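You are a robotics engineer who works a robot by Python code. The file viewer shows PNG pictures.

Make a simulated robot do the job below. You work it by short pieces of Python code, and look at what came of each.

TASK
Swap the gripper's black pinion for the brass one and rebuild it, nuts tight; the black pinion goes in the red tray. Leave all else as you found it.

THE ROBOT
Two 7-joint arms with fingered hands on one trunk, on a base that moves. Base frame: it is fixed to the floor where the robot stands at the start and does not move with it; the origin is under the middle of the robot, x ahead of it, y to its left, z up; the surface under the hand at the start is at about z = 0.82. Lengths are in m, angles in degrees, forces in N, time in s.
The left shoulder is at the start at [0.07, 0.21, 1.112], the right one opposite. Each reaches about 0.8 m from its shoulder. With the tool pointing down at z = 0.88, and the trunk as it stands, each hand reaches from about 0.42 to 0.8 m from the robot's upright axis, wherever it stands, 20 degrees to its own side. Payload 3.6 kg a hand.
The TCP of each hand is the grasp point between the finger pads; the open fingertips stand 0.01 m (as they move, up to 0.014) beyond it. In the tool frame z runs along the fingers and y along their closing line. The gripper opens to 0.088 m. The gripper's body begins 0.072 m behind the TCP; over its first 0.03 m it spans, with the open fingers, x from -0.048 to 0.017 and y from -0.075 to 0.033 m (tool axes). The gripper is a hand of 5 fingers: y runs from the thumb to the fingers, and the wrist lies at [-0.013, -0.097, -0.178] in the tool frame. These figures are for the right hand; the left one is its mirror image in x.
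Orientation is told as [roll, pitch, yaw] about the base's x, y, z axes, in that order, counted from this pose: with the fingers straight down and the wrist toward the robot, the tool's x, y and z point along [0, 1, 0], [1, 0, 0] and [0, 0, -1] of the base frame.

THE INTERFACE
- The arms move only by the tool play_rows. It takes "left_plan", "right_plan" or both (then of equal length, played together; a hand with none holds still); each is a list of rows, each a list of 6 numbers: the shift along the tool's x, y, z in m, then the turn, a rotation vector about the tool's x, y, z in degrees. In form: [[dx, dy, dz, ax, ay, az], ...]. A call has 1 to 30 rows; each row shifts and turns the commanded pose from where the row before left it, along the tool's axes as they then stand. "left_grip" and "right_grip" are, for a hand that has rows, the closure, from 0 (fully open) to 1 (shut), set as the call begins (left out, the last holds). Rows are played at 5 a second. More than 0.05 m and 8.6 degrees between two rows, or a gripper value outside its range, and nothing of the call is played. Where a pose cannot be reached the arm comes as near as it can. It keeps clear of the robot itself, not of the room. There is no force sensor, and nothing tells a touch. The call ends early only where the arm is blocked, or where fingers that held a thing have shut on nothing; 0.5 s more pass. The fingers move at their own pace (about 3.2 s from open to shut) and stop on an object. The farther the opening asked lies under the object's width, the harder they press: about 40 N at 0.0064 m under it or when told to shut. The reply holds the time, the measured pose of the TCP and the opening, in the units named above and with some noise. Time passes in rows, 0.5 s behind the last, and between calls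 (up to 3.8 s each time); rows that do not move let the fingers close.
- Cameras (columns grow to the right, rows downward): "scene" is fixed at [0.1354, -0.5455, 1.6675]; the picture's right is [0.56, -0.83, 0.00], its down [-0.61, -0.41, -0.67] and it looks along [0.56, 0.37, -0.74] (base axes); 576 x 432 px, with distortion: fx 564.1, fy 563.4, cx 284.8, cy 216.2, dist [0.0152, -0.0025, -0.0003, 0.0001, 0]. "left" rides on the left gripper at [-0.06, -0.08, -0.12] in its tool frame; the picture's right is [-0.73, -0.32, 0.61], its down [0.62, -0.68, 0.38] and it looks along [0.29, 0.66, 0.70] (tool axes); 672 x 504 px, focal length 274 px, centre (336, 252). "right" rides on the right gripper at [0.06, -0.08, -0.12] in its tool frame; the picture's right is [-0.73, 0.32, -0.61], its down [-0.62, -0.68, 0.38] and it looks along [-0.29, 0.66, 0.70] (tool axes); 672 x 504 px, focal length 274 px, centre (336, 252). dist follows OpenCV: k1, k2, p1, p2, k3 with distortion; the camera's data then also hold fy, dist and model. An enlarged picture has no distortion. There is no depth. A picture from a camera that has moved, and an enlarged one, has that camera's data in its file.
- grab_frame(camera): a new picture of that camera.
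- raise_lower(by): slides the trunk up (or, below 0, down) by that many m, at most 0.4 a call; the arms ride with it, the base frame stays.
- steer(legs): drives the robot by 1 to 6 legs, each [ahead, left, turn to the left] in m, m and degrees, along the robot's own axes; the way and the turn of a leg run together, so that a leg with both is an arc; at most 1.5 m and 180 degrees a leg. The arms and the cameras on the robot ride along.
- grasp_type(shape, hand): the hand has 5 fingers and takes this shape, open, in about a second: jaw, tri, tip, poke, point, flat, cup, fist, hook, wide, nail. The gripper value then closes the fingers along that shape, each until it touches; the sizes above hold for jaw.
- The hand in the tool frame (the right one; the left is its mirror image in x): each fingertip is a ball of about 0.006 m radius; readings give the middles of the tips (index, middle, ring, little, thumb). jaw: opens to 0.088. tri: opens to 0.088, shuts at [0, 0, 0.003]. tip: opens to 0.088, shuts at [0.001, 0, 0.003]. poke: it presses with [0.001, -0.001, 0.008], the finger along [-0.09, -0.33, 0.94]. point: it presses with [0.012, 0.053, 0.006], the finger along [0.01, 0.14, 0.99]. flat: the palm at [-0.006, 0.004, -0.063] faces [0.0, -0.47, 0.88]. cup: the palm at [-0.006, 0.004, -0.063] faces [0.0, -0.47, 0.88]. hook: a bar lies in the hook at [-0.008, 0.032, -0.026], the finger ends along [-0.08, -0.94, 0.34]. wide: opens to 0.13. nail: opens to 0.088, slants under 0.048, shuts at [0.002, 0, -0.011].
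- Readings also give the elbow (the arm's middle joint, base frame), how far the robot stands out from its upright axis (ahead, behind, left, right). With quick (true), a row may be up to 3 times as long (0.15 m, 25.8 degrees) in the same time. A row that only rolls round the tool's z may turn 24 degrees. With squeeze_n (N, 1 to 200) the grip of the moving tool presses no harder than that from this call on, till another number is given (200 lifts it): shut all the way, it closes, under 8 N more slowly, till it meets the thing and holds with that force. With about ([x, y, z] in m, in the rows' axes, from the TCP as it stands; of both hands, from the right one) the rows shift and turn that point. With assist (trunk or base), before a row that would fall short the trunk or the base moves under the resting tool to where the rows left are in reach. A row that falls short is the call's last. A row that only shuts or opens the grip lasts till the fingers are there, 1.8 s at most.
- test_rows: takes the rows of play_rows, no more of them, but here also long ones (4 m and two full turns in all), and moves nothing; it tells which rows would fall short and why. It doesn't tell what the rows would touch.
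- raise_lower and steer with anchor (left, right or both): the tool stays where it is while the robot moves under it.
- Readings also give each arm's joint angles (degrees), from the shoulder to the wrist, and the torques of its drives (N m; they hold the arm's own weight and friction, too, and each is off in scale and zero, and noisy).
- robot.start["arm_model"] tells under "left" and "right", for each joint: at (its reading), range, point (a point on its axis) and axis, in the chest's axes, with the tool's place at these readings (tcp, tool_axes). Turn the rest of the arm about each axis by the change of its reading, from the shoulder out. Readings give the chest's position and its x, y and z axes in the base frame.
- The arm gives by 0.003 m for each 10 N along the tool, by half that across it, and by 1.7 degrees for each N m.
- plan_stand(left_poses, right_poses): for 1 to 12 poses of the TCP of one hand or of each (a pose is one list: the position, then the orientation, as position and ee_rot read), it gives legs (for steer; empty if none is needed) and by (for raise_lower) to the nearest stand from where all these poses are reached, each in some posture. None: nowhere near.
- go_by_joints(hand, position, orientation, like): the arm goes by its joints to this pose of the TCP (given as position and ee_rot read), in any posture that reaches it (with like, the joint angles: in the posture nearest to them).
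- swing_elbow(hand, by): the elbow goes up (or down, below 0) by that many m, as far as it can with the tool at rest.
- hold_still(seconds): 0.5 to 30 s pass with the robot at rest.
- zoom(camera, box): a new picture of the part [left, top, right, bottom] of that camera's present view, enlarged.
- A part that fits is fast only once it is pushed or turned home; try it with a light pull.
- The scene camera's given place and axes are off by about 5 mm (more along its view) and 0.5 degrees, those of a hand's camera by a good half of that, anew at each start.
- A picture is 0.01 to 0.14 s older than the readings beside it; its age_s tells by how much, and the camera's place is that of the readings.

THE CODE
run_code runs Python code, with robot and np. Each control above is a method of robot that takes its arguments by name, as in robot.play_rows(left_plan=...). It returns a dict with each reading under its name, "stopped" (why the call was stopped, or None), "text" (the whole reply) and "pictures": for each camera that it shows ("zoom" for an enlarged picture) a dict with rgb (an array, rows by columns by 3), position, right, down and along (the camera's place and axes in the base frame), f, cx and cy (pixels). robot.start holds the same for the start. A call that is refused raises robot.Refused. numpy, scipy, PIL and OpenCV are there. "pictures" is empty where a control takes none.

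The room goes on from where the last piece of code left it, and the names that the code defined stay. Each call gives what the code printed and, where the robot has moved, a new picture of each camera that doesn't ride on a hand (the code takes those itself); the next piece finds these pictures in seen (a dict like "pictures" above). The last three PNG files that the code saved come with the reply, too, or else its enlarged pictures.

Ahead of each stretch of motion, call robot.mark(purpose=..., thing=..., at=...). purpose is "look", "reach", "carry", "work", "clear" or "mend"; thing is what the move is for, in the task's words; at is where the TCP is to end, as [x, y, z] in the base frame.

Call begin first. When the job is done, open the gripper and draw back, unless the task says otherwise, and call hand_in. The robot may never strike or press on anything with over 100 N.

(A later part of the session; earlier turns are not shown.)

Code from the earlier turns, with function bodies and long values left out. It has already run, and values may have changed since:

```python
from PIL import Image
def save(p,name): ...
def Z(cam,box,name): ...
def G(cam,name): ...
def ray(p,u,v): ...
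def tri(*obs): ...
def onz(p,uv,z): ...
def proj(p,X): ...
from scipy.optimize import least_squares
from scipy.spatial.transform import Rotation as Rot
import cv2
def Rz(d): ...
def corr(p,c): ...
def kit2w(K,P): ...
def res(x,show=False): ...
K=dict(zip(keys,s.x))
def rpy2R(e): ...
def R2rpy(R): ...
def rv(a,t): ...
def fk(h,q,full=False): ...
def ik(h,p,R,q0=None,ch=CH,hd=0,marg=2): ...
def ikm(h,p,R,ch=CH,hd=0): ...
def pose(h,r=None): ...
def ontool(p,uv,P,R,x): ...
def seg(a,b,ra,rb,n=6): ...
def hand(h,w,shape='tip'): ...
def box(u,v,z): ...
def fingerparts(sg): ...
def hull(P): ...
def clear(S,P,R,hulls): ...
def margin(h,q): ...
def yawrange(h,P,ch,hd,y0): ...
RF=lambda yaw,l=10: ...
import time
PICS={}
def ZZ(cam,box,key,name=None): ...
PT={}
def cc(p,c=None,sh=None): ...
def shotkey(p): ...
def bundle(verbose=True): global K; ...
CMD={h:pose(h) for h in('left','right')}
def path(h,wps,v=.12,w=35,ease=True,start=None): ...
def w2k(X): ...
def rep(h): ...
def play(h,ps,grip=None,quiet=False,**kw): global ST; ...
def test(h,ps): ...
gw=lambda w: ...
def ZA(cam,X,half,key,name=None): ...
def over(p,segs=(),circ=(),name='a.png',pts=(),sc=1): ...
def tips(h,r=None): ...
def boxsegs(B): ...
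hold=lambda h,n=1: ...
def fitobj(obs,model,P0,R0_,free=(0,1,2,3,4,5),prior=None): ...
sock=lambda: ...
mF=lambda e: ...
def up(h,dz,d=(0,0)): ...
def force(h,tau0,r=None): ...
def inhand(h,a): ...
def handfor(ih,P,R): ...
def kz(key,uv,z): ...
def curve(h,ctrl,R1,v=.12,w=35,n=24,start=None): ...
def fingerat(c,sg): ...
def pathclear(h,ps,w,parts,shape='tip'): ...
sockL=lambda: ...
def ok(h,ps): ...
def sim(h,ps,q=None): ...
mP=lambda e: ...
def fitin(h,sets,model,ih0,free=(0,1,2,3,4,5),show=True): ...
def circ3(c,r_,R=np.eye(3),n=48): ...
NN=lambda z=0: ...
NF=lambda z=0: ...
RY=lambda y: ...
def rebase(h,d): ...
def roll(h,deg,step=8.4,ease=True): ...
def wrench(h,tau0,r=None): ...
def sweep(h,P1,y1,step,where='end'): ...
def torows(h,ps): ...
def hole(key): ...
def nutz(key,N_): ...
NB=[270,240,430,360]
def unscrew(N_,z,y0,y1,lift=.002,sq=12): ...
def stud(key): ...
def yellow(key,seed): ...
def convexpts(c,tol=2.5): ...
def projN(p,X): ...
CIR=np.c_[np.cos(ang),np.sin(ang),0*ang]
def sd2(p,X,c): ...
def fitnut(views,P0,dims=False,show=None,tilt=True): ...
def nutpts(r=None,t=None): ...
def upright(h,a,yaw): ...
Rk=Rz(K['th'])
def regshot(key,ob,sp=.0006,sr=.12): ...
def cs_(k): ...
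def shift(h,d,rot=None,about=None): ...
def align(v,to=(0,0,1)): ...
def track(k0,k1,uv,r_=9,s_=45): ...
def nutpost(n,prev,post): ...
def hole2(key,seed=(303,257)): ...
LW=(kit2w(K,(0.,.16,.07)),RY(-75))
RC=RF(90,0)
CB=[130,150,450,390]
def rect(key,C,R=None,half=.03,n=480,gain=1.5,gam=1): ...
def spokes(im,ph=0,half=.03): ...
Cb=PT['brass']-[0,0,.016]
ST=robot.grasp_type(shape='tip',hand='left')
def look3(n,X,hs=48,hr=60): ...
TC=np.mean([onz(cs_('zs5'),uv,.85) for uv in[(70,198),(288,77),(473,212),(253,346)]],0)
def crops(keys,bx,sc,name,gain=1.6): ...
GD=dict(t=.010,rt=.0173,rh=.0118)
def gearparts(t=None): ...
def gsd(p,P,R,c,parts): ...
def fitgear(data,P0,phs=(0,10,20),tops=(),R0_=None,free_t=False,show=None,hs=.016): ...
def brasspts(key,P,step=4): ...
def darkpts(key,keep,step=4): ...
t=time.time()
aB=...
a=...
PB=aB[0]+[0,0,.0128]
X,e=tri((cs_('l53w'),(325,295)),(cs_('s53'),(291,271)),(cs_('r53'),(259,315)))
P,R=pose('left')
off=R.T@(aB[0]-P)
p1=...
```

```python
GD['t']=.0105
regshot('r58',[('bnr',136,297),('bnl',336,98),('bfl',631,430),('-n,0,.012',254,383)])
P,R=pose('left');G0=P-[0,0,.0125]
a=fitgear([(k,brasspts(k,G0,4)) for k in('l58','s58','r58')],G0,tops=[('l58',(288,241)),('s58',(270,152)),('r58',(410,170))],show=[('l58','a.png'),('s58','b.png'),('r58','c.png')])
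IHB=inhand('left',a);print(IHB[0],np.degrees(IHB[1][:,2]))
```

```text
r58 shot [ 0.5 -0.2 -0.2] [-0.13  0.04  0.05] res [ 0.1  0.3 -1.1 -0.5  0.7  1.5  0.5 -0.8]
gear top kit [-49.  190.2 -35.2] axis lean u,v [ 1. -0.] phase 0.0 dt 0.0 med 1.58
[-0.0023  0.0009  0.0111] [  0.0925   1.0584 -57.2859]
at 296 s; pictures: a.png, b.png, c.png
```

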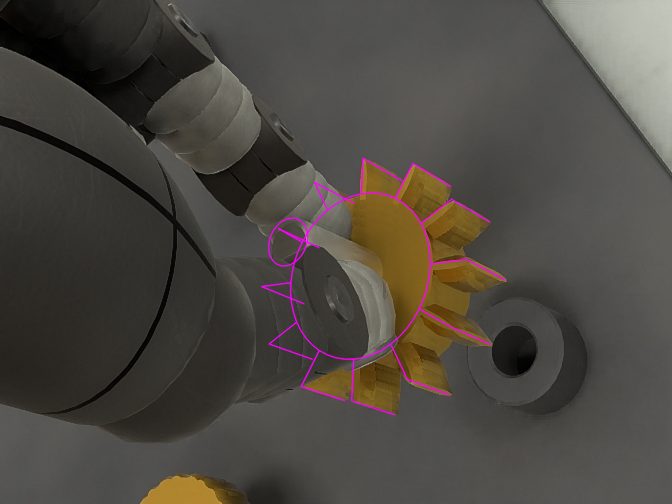

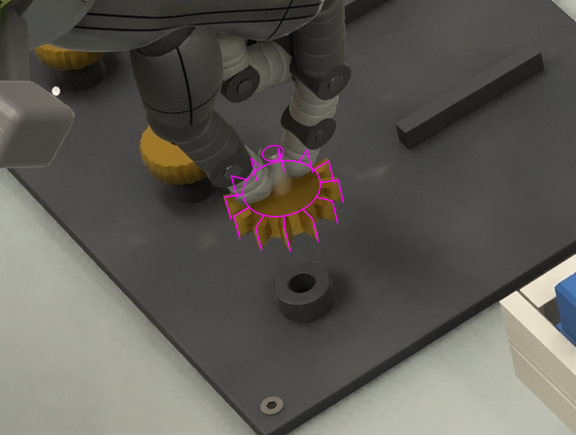

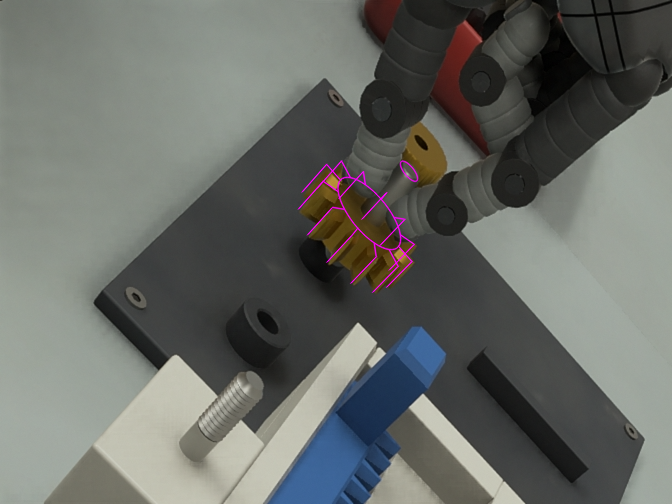

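```python
IHB=(np.array([-.0015,.0005,.0118]),IHB[1]);RG=align(a[1][:,2])@a[1];RG=Rz(-38.5)@RG
tg=handfor(IHB,kit2w(K,(0,0,.007)),RG);print(R2rpy(tg[1]))
p1=curve('left',[CMD['left'][0]+[0,0,.11],tg[0]+[0,.02,.085],tg[0]+[0,0,.018]],tg[1],v=.11)
print(np.array([w2k(p) for p,_ in p1]).T.round(3))
ps=p1+path('left',[tg],v=.018,start=p1[-1])
if ok('left',ps):
    play('left',ps);look3('59',kit2w(K,(0,0,-.005)));ZZ('left',[270,210,530,405],'l59w','c.png')
```

```text
[  0.0925  -1.0584 -53.0999]
[[-0.049 -0.048 -0.045 -0.042 -0.038 -0.034 -0.029 -0.024 -0.019 -0.014
  -0.009 -0.004 -0.001  0.   ]
 [ 0.193  0.188  0.18   0.167  0.151  0.134  0.115  0.096  0.076  0.056
   0.037  0.019  0.006  0.002]
 [-0.013  0.007  0.026  0.041  0.054  0.064  0.071  0.075  0.076  0.075
   0.07   0.061  0.046  0.037]]
left t 300.2 pos [ 0.581  -0.1321  0.9337] kit [ 2.4  1.6 17.3] rot [-0.4, -1.1, -52.9] err mm [ 1.9 -0.5 -1.5] deg [-0.3  0.4  0.2] w 0.002 
  q [106.1, 30.6, -109.1, 110.0, 78.1, -41.5, 35.0] tau [12.12, 0.09, 5.91, -1.41, -0.4, 0.41, 0.06] 
  tips [[-0.0012, 0.0069, 0.0027], [0.0072, -0.0012, -0.0491], [-0.0006, -0.0076, 0.0027]]
at 300 s; pictures: scene, b.png, a.png, c.png
```

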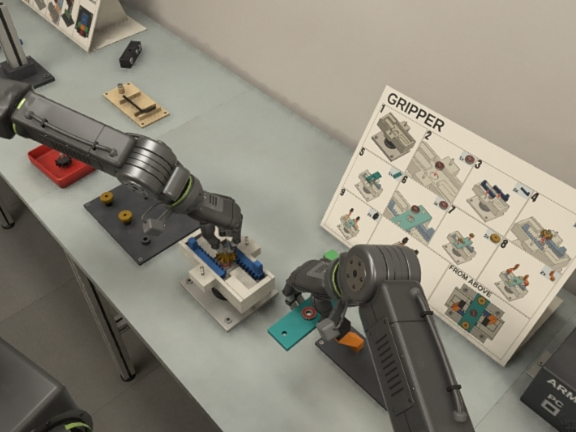

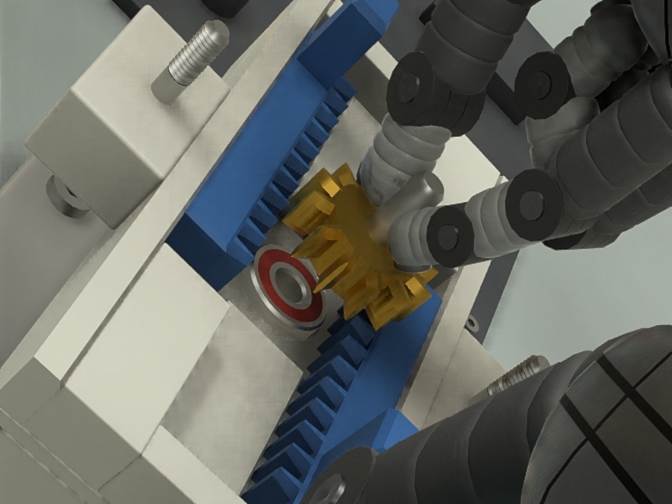

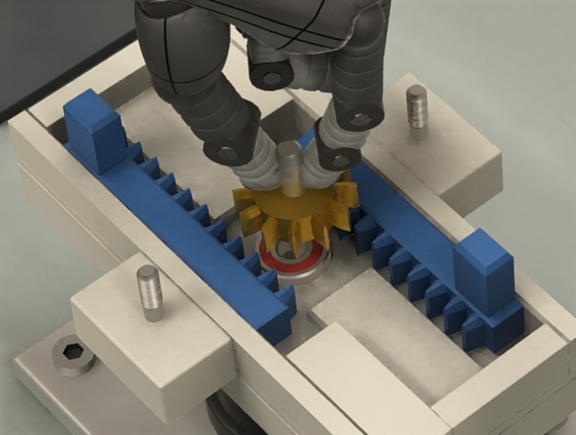

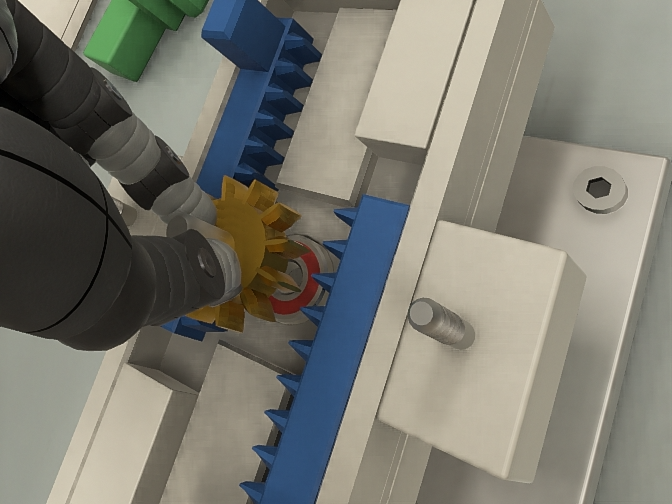

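```python
LMR=[('-n,0,.012',221,31),('-hu,-hv,hz',32,358),('n,0,.012',542,363)]
PT['gblk']=tri((cs_('l53w'),(394,178)),(cs_('s50'),(337,322)),(cs_('r50'),(226,304)))[0];PT['tabNL']=tri((cs_('s50'),(137,251)),(cs_('r50'),(227,91)),(cs_('l53w'),(409,433)))[0]
LML=[('-n,0,.012',421,312),('-bu,-bv,bz',599,188),('gblk',356,136),('tabNL',378,420)]
regshot('l59w',LML);regshot('r59',[(n,*track('r50','r59',(u,v),12,12)) for n,u,v in LMR])
P,R=pose('left');G0=P+R@IHB[0];tp=[('l59',track('l58','l59',(288,241),16,10)),('s59',(290,148)),('r59',(432,186))];print(tp)
a=fitgear([(k,brasspts(k,G0,4)) for k in('l59','s59','r59')],G0,(0,),tp,R@IHB[1],show=[('l59','a.png'),('s59','b.png'),('r59','c.png')])
print(inhand('left',a)[0]);X,e=tri(*[(cs_(k),uv) for k,uv in tp]);print(w2k(X)*1e3,e)
```

```text
l59w shot [-0.4  0.5 -0. ] [ 0.02 -0.11 -0.02] res [ 0.3  1.6 -0.9 -0.6 -0.3 -0.7  0.2 -0.4]
r59 shot [0.3 0.2 0.4] [-0.07 -0.03 -0.05] res [-1.4 -0.4  1.9  0.  -0.6  0.6]
weak match l59 (288, 241) 0.6176101
[('l59', array([286.9244, 241.436 ])), ('s59', (290, 148)), ('r59', (432, 186))]
gear top kit [3.2 0.4 5.6] axis lean u,v [0.1 1.2] phase -9.6 dt 0.0 med 1.12
[-0.0003  0.0011  0.0117]
[ 3.1576  0.5023 21.9877] [0.0002, 0.0005, 0.0005]
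at 300 s; pictures: a.png, b.png, c.png
```

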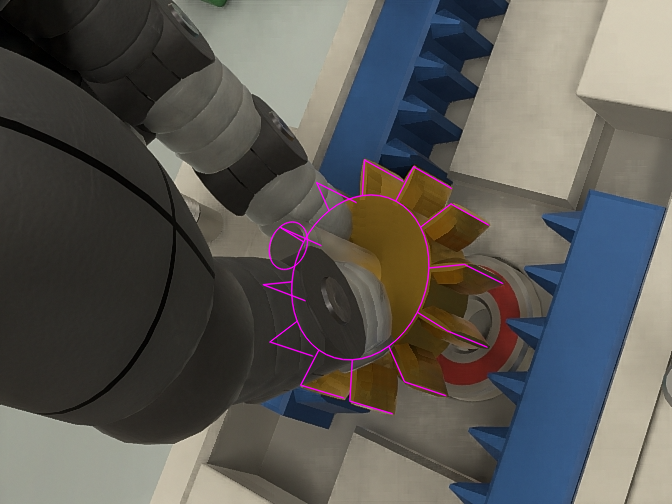

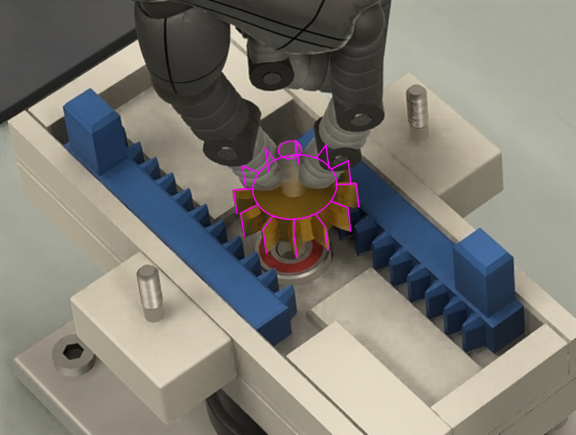

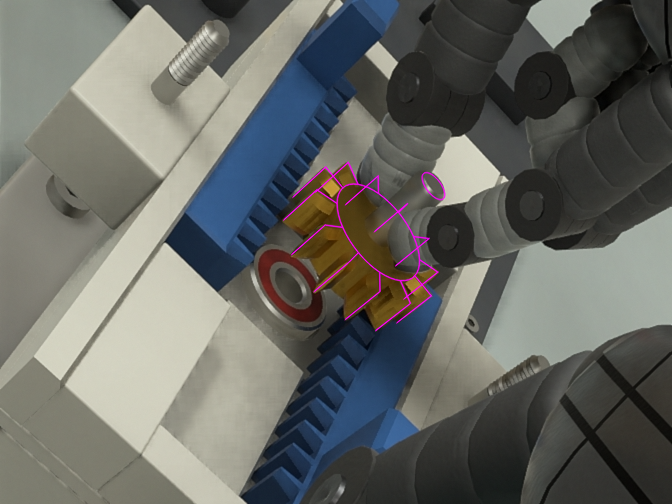

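```python
IHB=inhand('left',a)
def measgear(n):
    look3(n,kit2w(K,(0,0,-.005)));ZZ('left',[270,210,530,405],'l'+n+'w')
    regshot('l'+n+'w',[(m,*track('l59w','l'+n+'w',(u,v),12,40)) for m,u,v in LML]);regshot('r'+n,[(m,*track('r50','r'+n,(u,v),12,12)) for m,u,v in LMR])
    P,R=pose('left');G0=P+R@IHB[0]
    a=fitgear([(k+n,brasspts(k+n,G0,4)) for k in'lsr'],G0,(0,),[('s'+n,track('s59','s'+n,(290,148),9))],R@IHB[1]);print('in hand',inhand('left',a)[0]);return a
play('left',path('left',[shift('left',Rk@[-.0025,-.0001,-.0006],Rz(1),a[0])],v=.007))
a=measgear('60')
```

```text
left t 301.0 pos [ 0.5784 -0.1318  0.9344] kit [-0.2  1.3 18. ] rot [0.0, -1.1, -51.7] err mm [ 1.8 -0.7 -0.2] deg [-0.1  0.   0.4] w 0.002 
  q [107.1, 30.5, -110.1, 111.1, 76.7, -41.4, 38.0] tau [12.91, 0.5, 6.08, -0.58, -0.32, 0.42, 0.02] 
  tips [[-0.0012, 0.0069, 0.0027], [0.0072, -0.0012, -0.0491], [-0.0006, -0.0076, 0.0027]]  
weak match l60w (421, 312) 0.7445065
l60w shot [-0.2  0.7  0.1] [-0.01 -0.12 -0.03] res [ 0.4  2.1 -1.1 -0.3 -0.7 -0.5  0.8 -1.1]
r60 shot [0.4 0.2 0.3] [-0.06 -0.02 -0.06] res [-1.6 -0.6  2.   0.1 -0.5  0.7]
gear top kit [0.4 0.4 6.1] axis lean u,v [-0.6  1.5] phase -8.6 dt 0.0 med 1.27
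in hand [-0.0003  0.0008  0.0119]
at 301 s; pictures: scene, c.png, b.png, a.png
```

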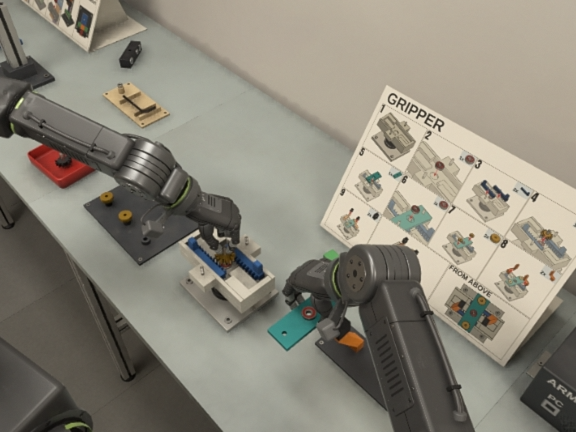

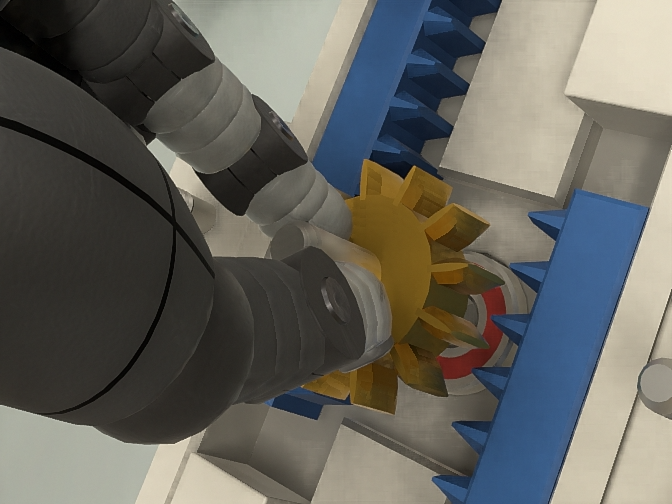

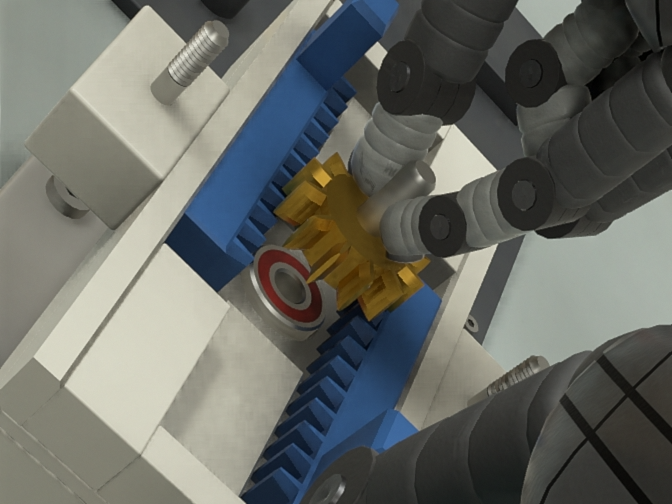

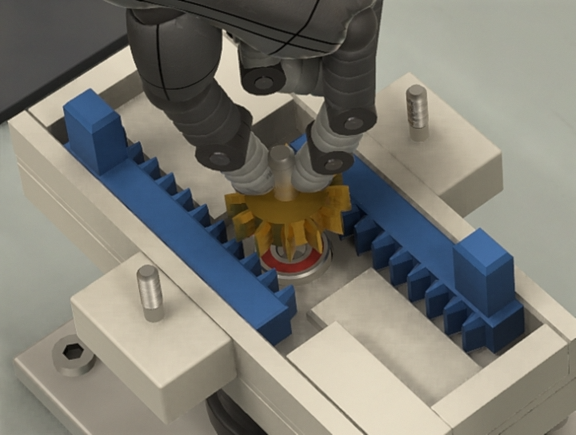

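```python
robot.mark(purpose='work',thing="brass pinion",at=up('left',-.0146)[0].tolist())
tau0=np.array(ST['left_joint torques'])
play('left',path('left',[up('left',-.0065)],v=.009))
a=measgear('61')
```

```text
left t 302.3 pos [ 0.5775 -0.1325  0.9272] kit [-0.9  0.4 10.8] rot [-0.1, -1.0, -51.7] err mm [ 0.9 -1.4 -0.9] deg [-0.1  0.2  0.4] w 0.002 
  q [106.3, 30.4, -110.5, 111.1, 75.3, -41.0, 38.8] tau [12.47, 0.23, 5.93, -1.19, -0.31, 0.39, -0.01] 
  tips [[-0.0012, 0.0069, 0.0027], [0.0072, -0.0012, -0.0491], [-0.0006, -0.0076, 0.0027]]  
weak match l61w (421, 312) 0.72277355
l61w shot [-0.   0.1 -0.7] [ 0.04 -0.05 -0.07] res [ 0.8  1.1 -0.4 -0.8 -1.1 -1.6  0.3  0.6]
r61 shot [0.3 0.2 0.3] [-0.06 -0.02 -0.06] res [-1.7 -0.4  1.9 -0.1 -0.3  0.7]
weak match s61 (290, 148) 0.5273613
gear top kit [ 1.2  0.4 -2.7] axis lean u,v [11.3  3.1] phase -8.3 dt 0.0 med 3.63
in hand [0.0014 0.0014 0.0135]
at 302 s; pictures: scene, c.png, b.png, a.png
```

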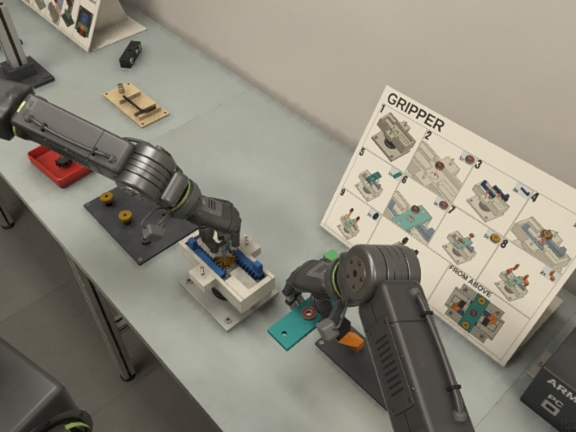

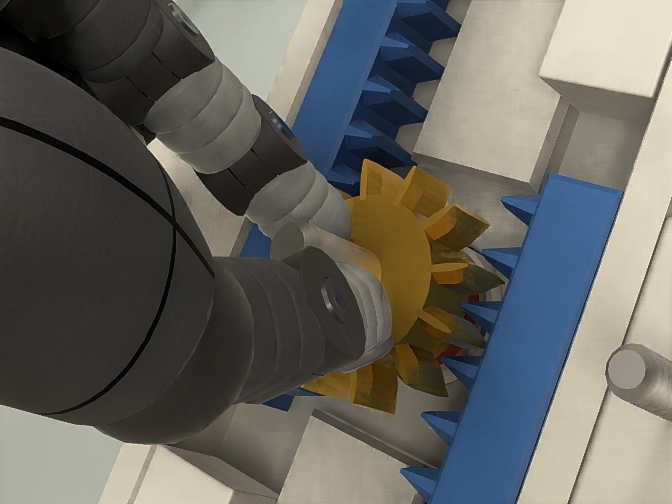

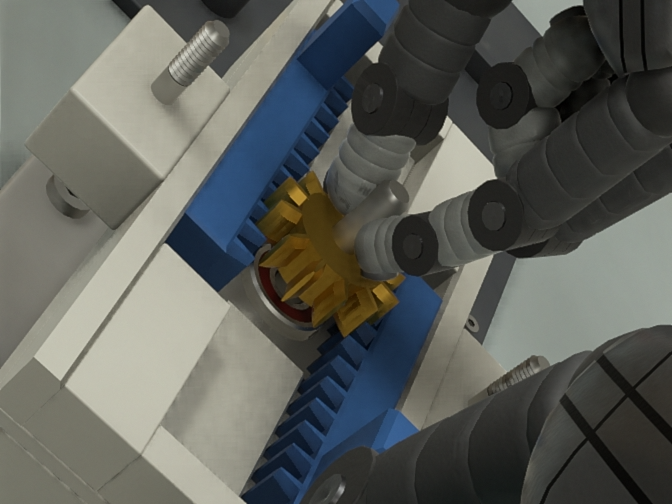

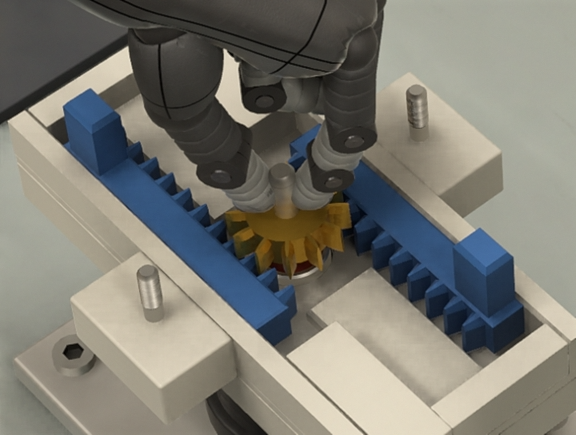

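```python
play('left',path('left',[up('left',-.001,(.0001,.0005)),up('left',-.0045,(.0001,.0005))],v=.007))
look3('62',kit2w(K,(0,0,-.005)));print(track('l61','l62',(415,185),22,20)-(415,185),wrench('left',tau0))
```

```text
left t 303.6 pos [ 0.5783 -0.1313  0.9231] kit [-0.5  1.7  6.7] rot [0.0, -1.1, -51.7] err mm [ 1.5 -0.6 -0.5] deg [-0.1  0.   0.4] w 0.002 
  q [105.7, 30.5, -110.8, 111.2, 74.4, -40.8, 39.1] tau [12.3, 1.25, 5.63, -0.6, -0.37, 0.36, 0.06] 
  tips [[-0.0012, 0.0069, 0.0027], [0.0072, -0.0012, -0.0491], [-0.0006, -0.0076, 0.0027]]  
weak match l62 (415, 185) 0.70152223
[-0.2471 -1.746 ] [-1.24  1.85 -1.26 -0.38 -0.38  0.07]
at 304 s; pictures: scene, c.png, b.png, a.png
```

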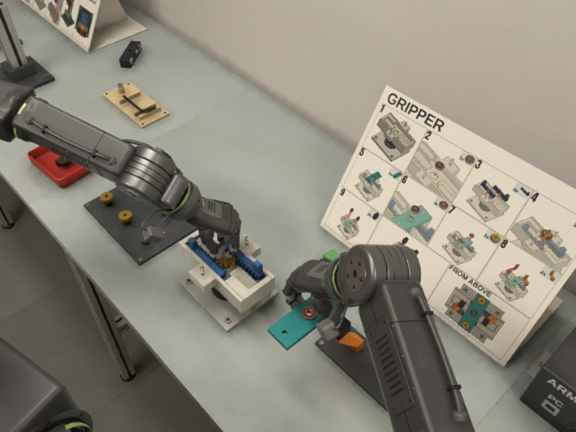

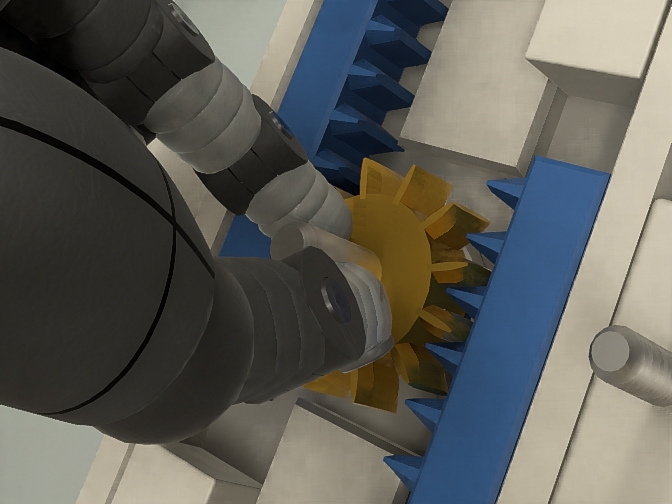

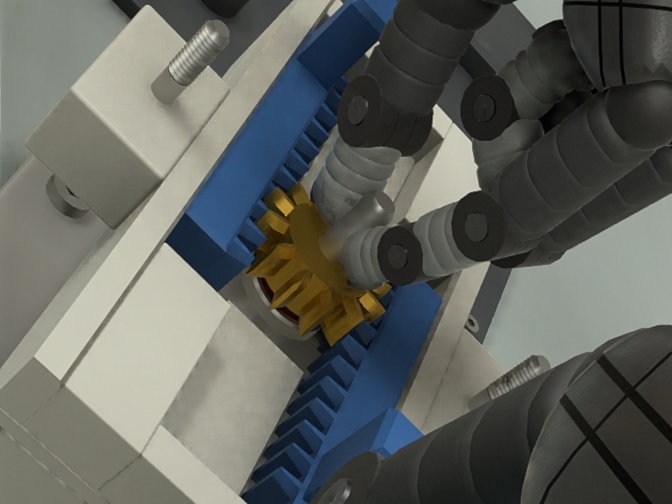

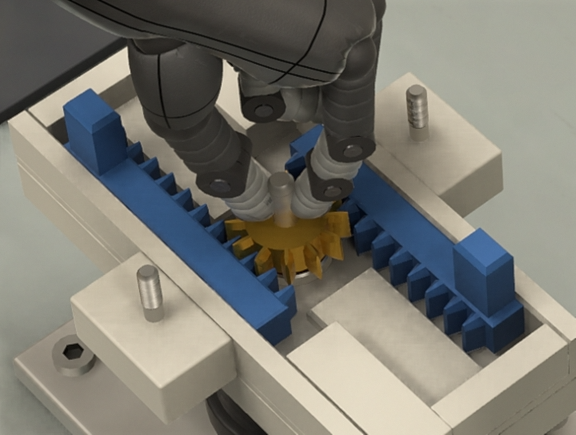

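```python
play('left',path('left',[up('left',-.0042,(0,-.0005))],v=.007));print(wrench('left',tau0))
look3('63',kit2w(K,(0,0,-.005)))
robot.mark(purpose='clear',thing="brass pinion",at=up('left',.035)[0].tolist())
play('left',hold('left')+path('left',[up('left',.035)],v=.05),grip=gw(.022))
look3('64',kit2w(K,(0,0,-.005)))
crops(['s50','s64'],(200,140,380,320),3,'a.png',1.1);crops(['r50','r64'],(220,170,420,370),3,'b.png',1.1);ZZ('left',[300,260,500,410],'l64w','c.png')
```

```text
left t 304.7 pos [ 0.5766 -0.1324  0.9186] kit [-1.8  0.2  2.2] rot [0.1, -1.0, -51.6] err mm [-0.1 -1.2 -0.8] deg [0.1 0.  0.5] w 0.002 
  q [105.3, 30.2, -110.8, 111.1, 73.6, -40.6, 39.7] tau [11.15, 0.39, 4.73, -1.14, -0.22, 0.21, -0.08] 
  tips [[-0.0012, 0.0069, 0.0027], [0.0072, -0.0012, -0.0491], [0.0002, -0.0075, 0.0031]]  
[ 3.81 -0.07 -3.91 -0.06  0.65 -0.39]
left t 307.2 pos [ 0.5772 -0.135   0.9534] kit [-0.7 -2.1 37. ] rot [0.1, -1.0, -51.6] err mm [ 0.5 -3.8 -1. ] deg [0.1 0.  0.5] w 0.0244 
  q [108.4, 30.6, -108.0, 111.1, 79.6, -43.5, 36.8] tau [12.54, 0.34, 5.74, -1.44, -0.32, 0.29, -0.06] 
  tips [[-0.0004, 0.0185, 0.0032], [0.0082, -0.0042, -0.0396], [0.0, -0.0181, 0.0017]]
at 307 s; pictures: scene, a.png, b.png, c.png
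```

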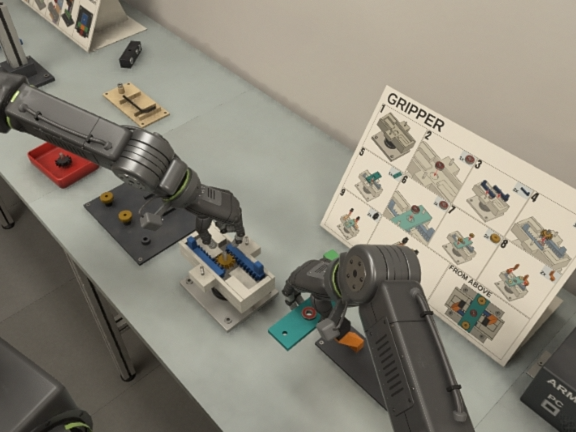

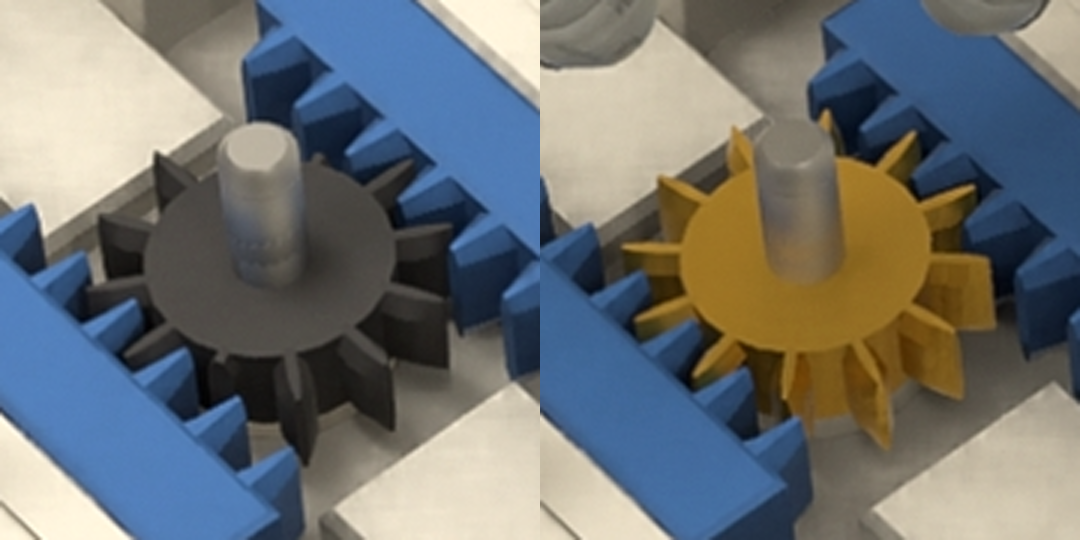

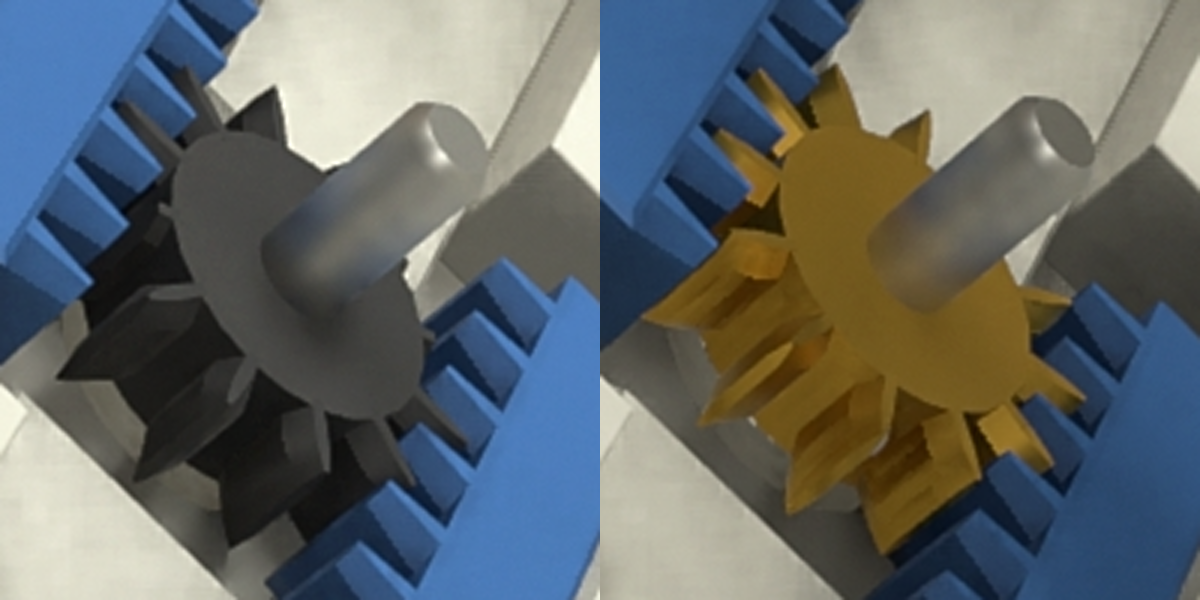

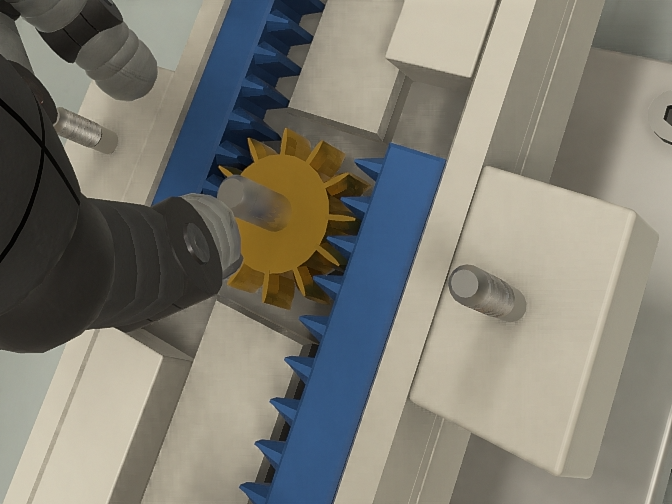

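```python
robot.mark(purpose='clear',thing="brass pinion",at=LW[0].tolist())
play('left',curve('left',[kit2w(K,(0,.02,.07)),LW[0]],LW[1],v=.13))
ZA('left',kit2w(K,(0,0,-.005)),60,'l65','c.png');ZA('right',kit2w(K,(0,0,-.005)),60,'r65');ZA('scene',kit2w(K,(0,0,-.005)),48,'s65');ZZ('right',CB,'r65c','b.png')
regshot('l65',[(m,*track('l50','l65',(u,v),16,30)) for m,u,v in[('-n,0,.012',570,57),('n,0,.012',63,292),('gblk',399,87),('tabNL',560,266)]])
regshot('r65',[(m,*track('r50','r65',(u,v),12,12)) for m,u,v in LMR])
tp=[('l65',track('l50','l65',(304,202),16,30)),('r65',track('r50','r65',(372,216),13,10)),('s65',track('s50','s65',(286,188),12,10))]
X,e=tri(*[(cs_(k),uv) for k,uv in tp]);print(tp,w2k(X)*1e3,e)
CM=[(264,121),(162,234),(264,205),(413,311),(545,499)]
crops(['r48','r65c'],(140,100,580,504),1.5,'a.png',1.1)
```

```text
left t 309.2 pos [0.6147 0.0219 0.9834] kit [ -1.1 159.2  67. ] rot [0.0, -0.4, -74.6] err mm [-1.2 -0.6 -3. ] deg [-0.4 -0.1  0.4] w 0.0244 
  q [102.3, 50.4, -97.6, 96.7, 117.8, -58.7, -34.2] tau [12.58, -0.63, 5.9, -0.67, 0.13, 0.23, -0.08] 
  tips [[-0.0004, 0.0185, 0.0032], [0.0082, -0.0042, -0.0396], [0.0, -0.0181, 0.0017]]  
l65 shot [-0.1  0.1 -0.6] [ 0.13 -0.02 -0.05] res [-0.4  1.3 -1.   1.   0.1 -3.   1.1  0.4]
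r65 shot [-0.1  0.3 -0.1] [-0.06 -0.07 -0.03] res [-1.8 -1.1  1.4 -0.   0.2  1.5]
weak match s65 (286, 188) 0.7040603
[('l65', array([306.1231, 212.4701])), ('r65', array([378.8807, 210.1855])), ('s65', array([285.1348, 186.1031]))] [-0.2738  0.6417  7.7754] [0.0004, 0.0003, 0.0006]
at 309 s; pictures: scene, c.png, b.png, a.png
```

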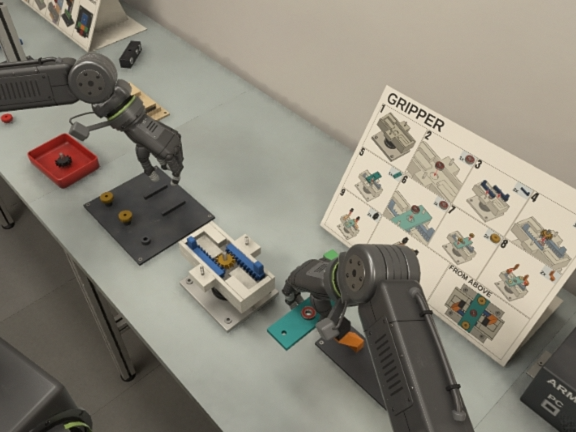

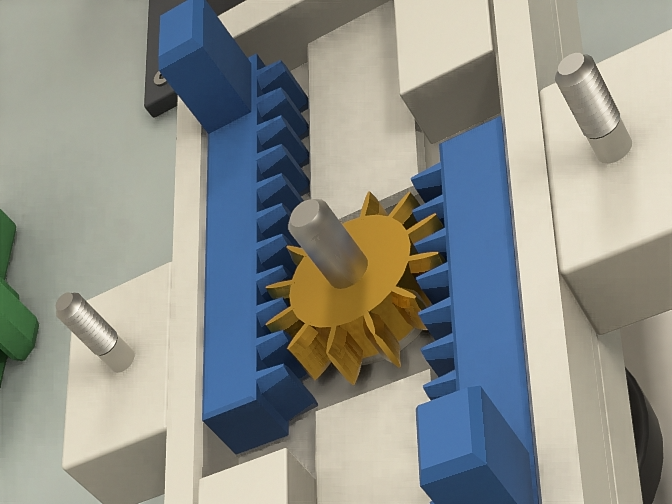

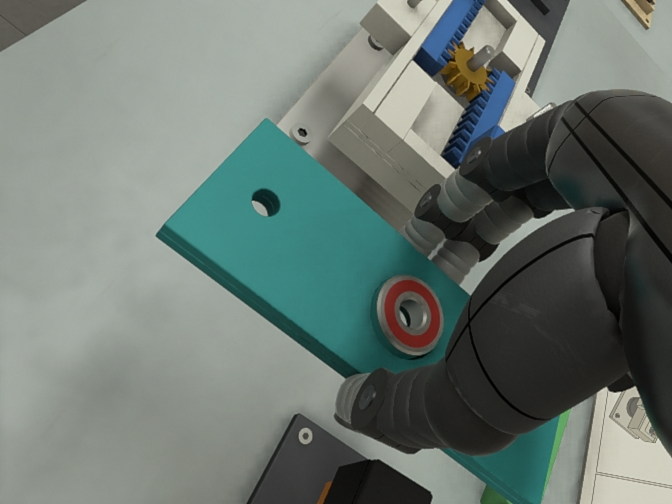

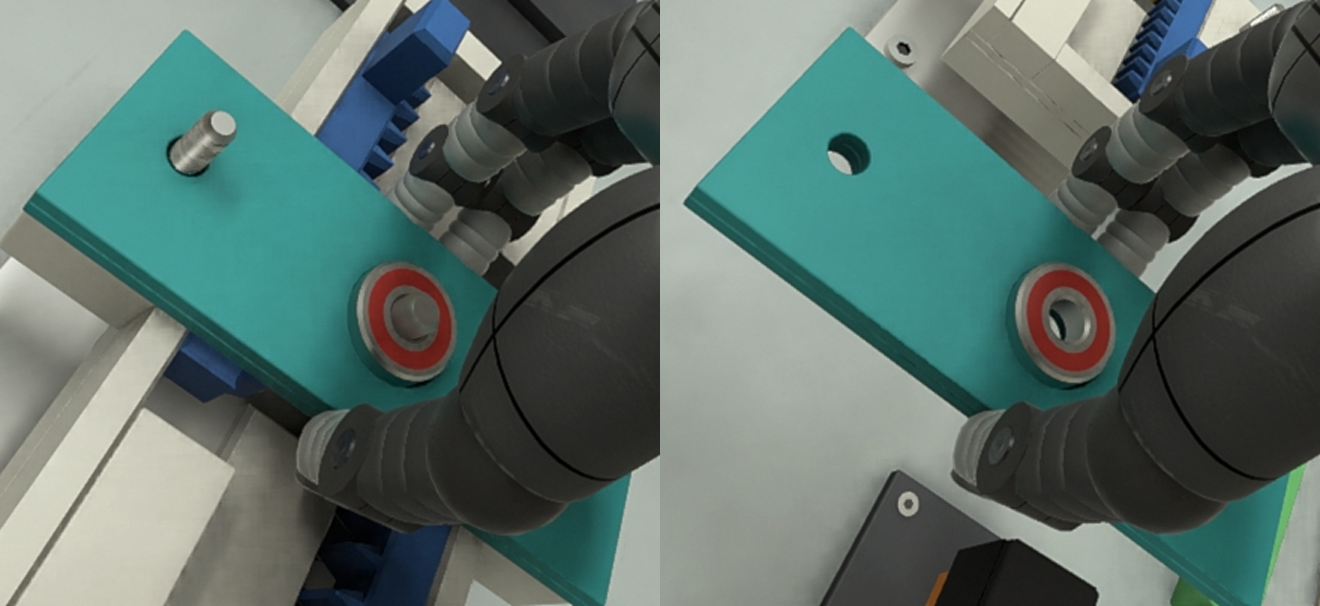

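```python
robot.mark(purpose='carry',thing="cover",at=kit2w(K,(0,0,0)).tolist())
p1=curve('right',[kit2w(K,(0,-.04,.06)),kit2w(K,(0,.001,.06)),kit2w(K,(-.0003,.0008,.034))],RC,v=.1)
ps=p1+path('right',[(kit2w(K,(-.0003,.0008,.0235)),RC)],v=.015,start=p1[-1])
if ok('right',ps):play('right',ps)
ZZ('right',CB,'r66','b.png');ZA('left',kit2w(K,(0,0,0.01)),84,'l66','c.png');ZZ('scene',[180,218,286,298],'s66','a.png')
```

```text
right t 313.7 pos [ 0.5775 -0.1327  0.939 ] kit [-0.9  0.2 22.6] rot [0.0, 0.2, 76.6] err mm [-0.7 -0.5 -0.9] deg [-0.2  0.   0.2] w 0.0333 
  q [80.6, 35.2, -76.9, 103.6, 90.6, -62.8, -10.6] tau [12.27, 0.47, 6.77, 0.81, 0.18, 0.58, -0.02] 
  tips [[0.0072, 0.0227, 0.0026], [-0.0073, 0.0229, 0.0033], [0.0006, -0.0262, 0.0023]]
at 314 s; pictures: scene, b.png, c.png, a.png
```

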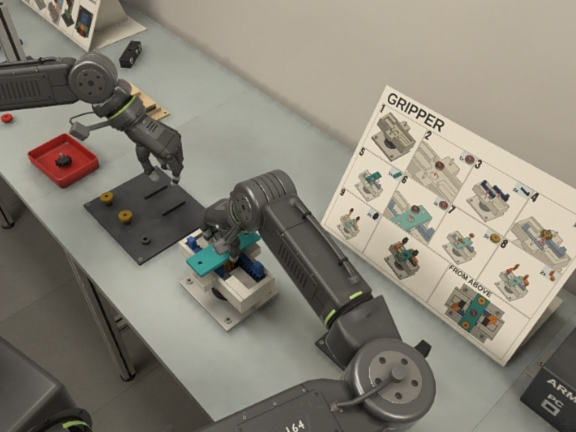

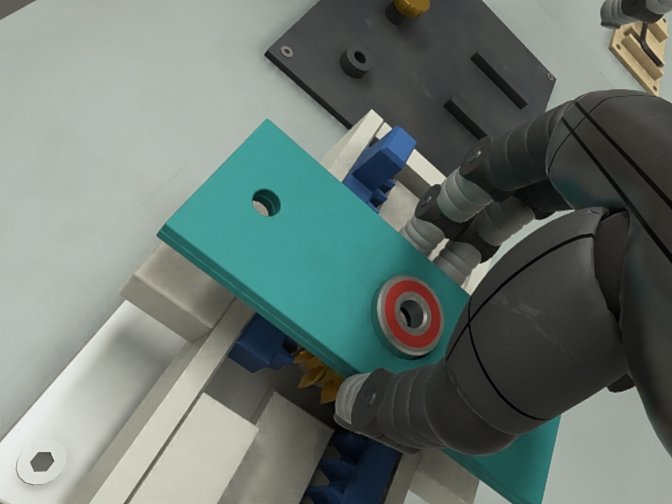

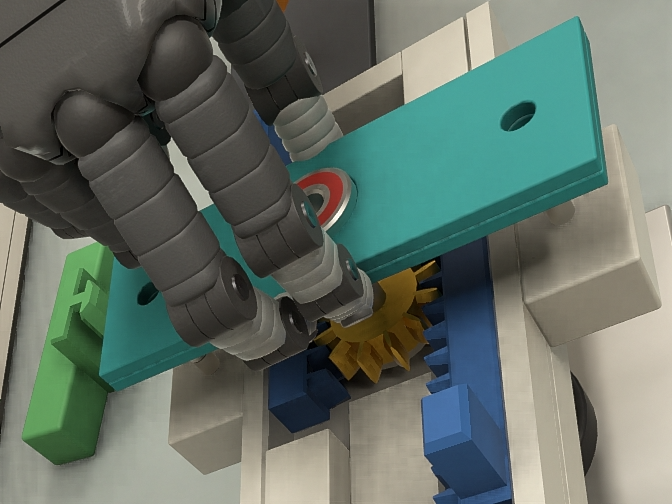

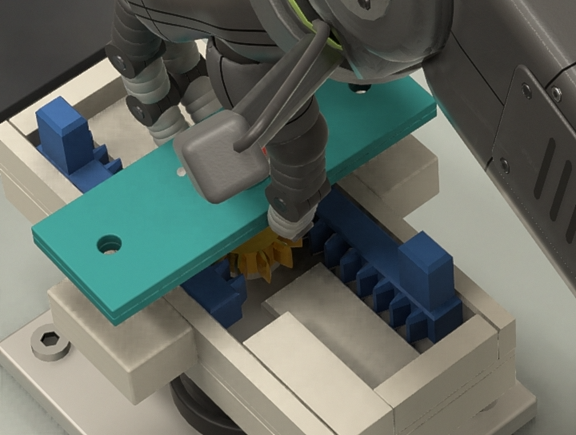

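```python
regshot('r66',[('-bu,-bv,bz',42,461),('bnr',287,51),('bfl',551,76),('-hu,hv,hz',372,110),('gblk',258,427)])
regshot('l66',[('tabNL',523,302),('-hu,-hv,hz',489,1)])
mC=lambda e:np.array(eval(e,{},K),float)
a0=fitobj({'s47':[('-n,0,0',120,291),('-a,b,0',44,276),('a,-b,0',437,151)],'r47':[('-n,0,0',270,200),('-a,b,0',267,118),('-a,-b,0',168,227),('a,-b,0',543,497)]},mC,kit2w(K,(0,0,0)),Rk,free=(0,1,2,5))
a=fitobj({'s66':[('-n,0,0',109,244),('-a,b,0',33,228),('a,-b,0',436,104)],'r66':[('-n,0,0',266,202),('-a,b,0',267,119),('a,-b,0',544,503)],'l66':[('-n,0,0',518,116),('n,0,0',149,293),('-a,-b,0',578,15),('-a,b,0',599,167),('a,b,0',100,376)]},mC,kit2w(K,(0,0,0)),Rk)
print([(w2k(a[0]+a[1]@[s_*K['n'],0,-.0074])*1e3).round(1) for s_ in(-1,0,1)])
```

```text
r66 shot [0.2 0.  0.2] [-0.08  0.01  0.01] res [ 0.4 -0.3 -0.2  0.2 -0.3  1.5  0.1 -1.   0.1  0.3]
l66 shot [ 0.2  0.  -0.5] [ 0.05 -0.01 -0.15] res [ 2.2  1.1 -2.4 -1.2]
shift mm [-0.5  0.1 -1.3] rot [ 0.   0.  -0.4] sd [0.2 0.3 0.5] [0.  0.  0.2] rms 2.1
shift mm [-1.2 -0.2 22.7] rot [-2.4 -0.2 -1.5] sd [0.1 0.2 0.2] [0.6 0.2 0.2] rms 1.9
[array([-49.2,   0.8,  15.2]), array([-1.1, -0.5, 15.3]), array([46.9, -1.7, 15.5])]
at 314 s; pictures: none, as the robot has not moved
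```

```python
IHC=inhand('right',a);tau0=np.array(ST['right_joint torques'])
Q=Rot.from_rotvec(Rk@np.radians([2,.2,1.35])).as_matrix()
play('right',path('right',[shift('right',Rk@[.0008,.0003,-.002],Q,a[0])],v=.006,w=6))
def covernow():
    P,R=pose('right');c=(P+R@IHC[0],R@IHC[1]);o=np.array([w2k(c[0]+c[1]@[s_*K['n'],0,-.0074])*1e3 for s_ in(-1,0,1)]);print(o.round(1).tolist());return o
o=covernow()
if abs(o[:,:2]).max()<.8:
    play('right',path('right',[up('right',-.006)],v=.008));o=covernow();print(wrench('right',tau0))
ZZ('right',CB,'r67','b.png');ZA('left',kit2w(K,(0,0,0.01)),84,'l67','c.png');ZZ('scene',[180,218,286,298],'s67','a.png')
```

```text
right t 314.7 pos [ 0.5788 -0.1316  0.9392] kit [ 0.1  1.5 22.8] rot [0.1, -1.7, 77.7] err mm [-0.3  0.5  1.3] deg [-0.3 -0.  -0.1] w 0.0333 
  q [79.4, 35.7, -76.0, 103.2, 91.7, -61.5, -13.4] tau [12.3, 0.37, 6.62, 1.13, 0.22, 0.61, -0.04] 
  tips [[0.0072, 0.0227, 0.0026], [-0.0073, 0.0229, 0.0033], [0.0006, -0.0262, 0.0023]]  
[[-48.2, 1.5, 15.5], [-0.1, 1.1, 15.5], [47.9, 0.8, 15.6]]
at 315 s; pictures: scene, b.png, c.png, a.png
```

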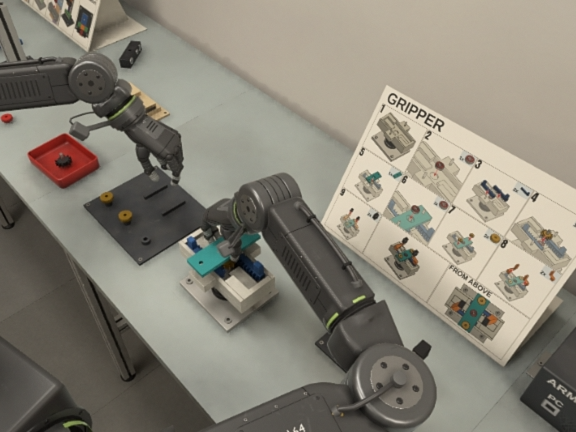

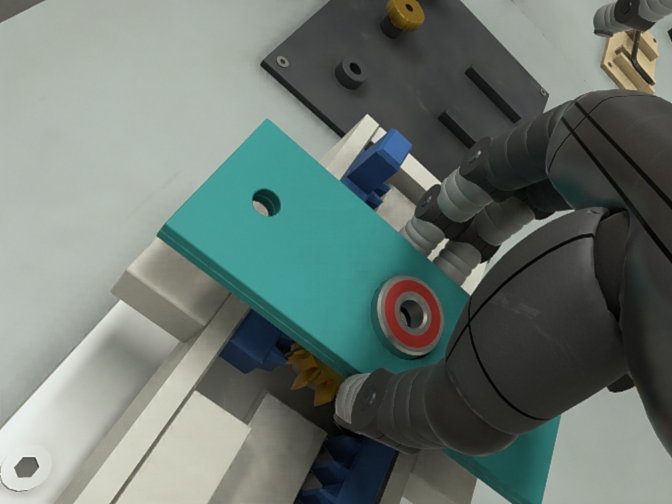

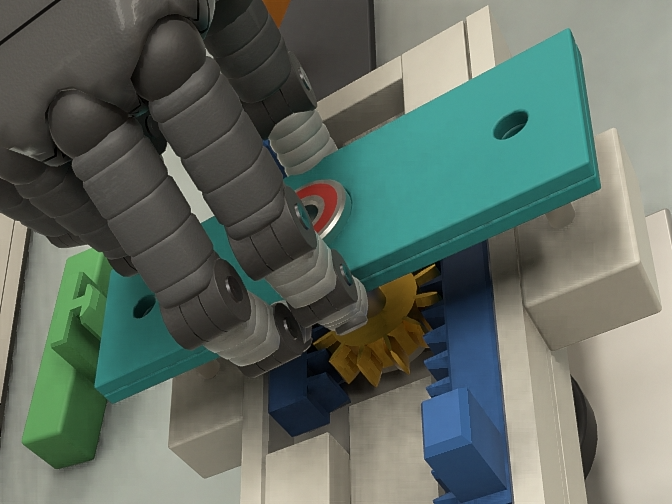

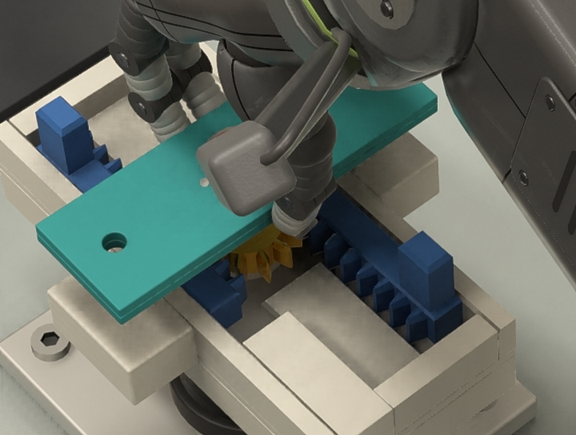

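```python
robot.mark(purpose='work',thing="cover",at=kit2w(K,(0,0,0)).tolist())
play('right',path('right',[shift('right',Rk@[.0001,-.0007,-.0015],Rz(.3)),shift('right',Rk@[.0001,-.0007,-.010],Rz(.3))],v=.008));o=covernow();print(wrench('right',tau0))
def lookc(n):ZZ('right',CB,'r'+n,'b.png');ZA('left',kit2w(K,(0,0,0.0)),84,'l'+n,'c.png');ZZ('scene',[180,218,286,298],'s'+n,'a.png')
lookc('68')
```

```text
right t 316.8 pos [ 0.579  -0.1319  0.9283] kit [ 0.4  1.3 11.9] rot [0.3, -1.7, 78.2] err mm [-0.   0.9  0.4] deg [-0.3  0.2  0.1] w 0.0333 
  q [78.1, 35.9, -76.4, 103.1, 91.3, -60.6, -14.5] tau [12.96, 0.18, 6.46, 0.82, 0.16, 0.35, -0.08] 
  tips [[0.0072, 0.0227, 0.0026], [-0.0073, 0.0229, 0.0033], [-0.0007, -0.0256, 0.0037]]  
[[-48.0, 0.8, 4.8], [0.1, 0.9, 4.6], [48.2, 1.0, 4.5]]
[ 0.61  1.21  0.64 -0.51  0.1   0.17]
at 317 s; pictures: scene, b.png, c.png, a.png
```

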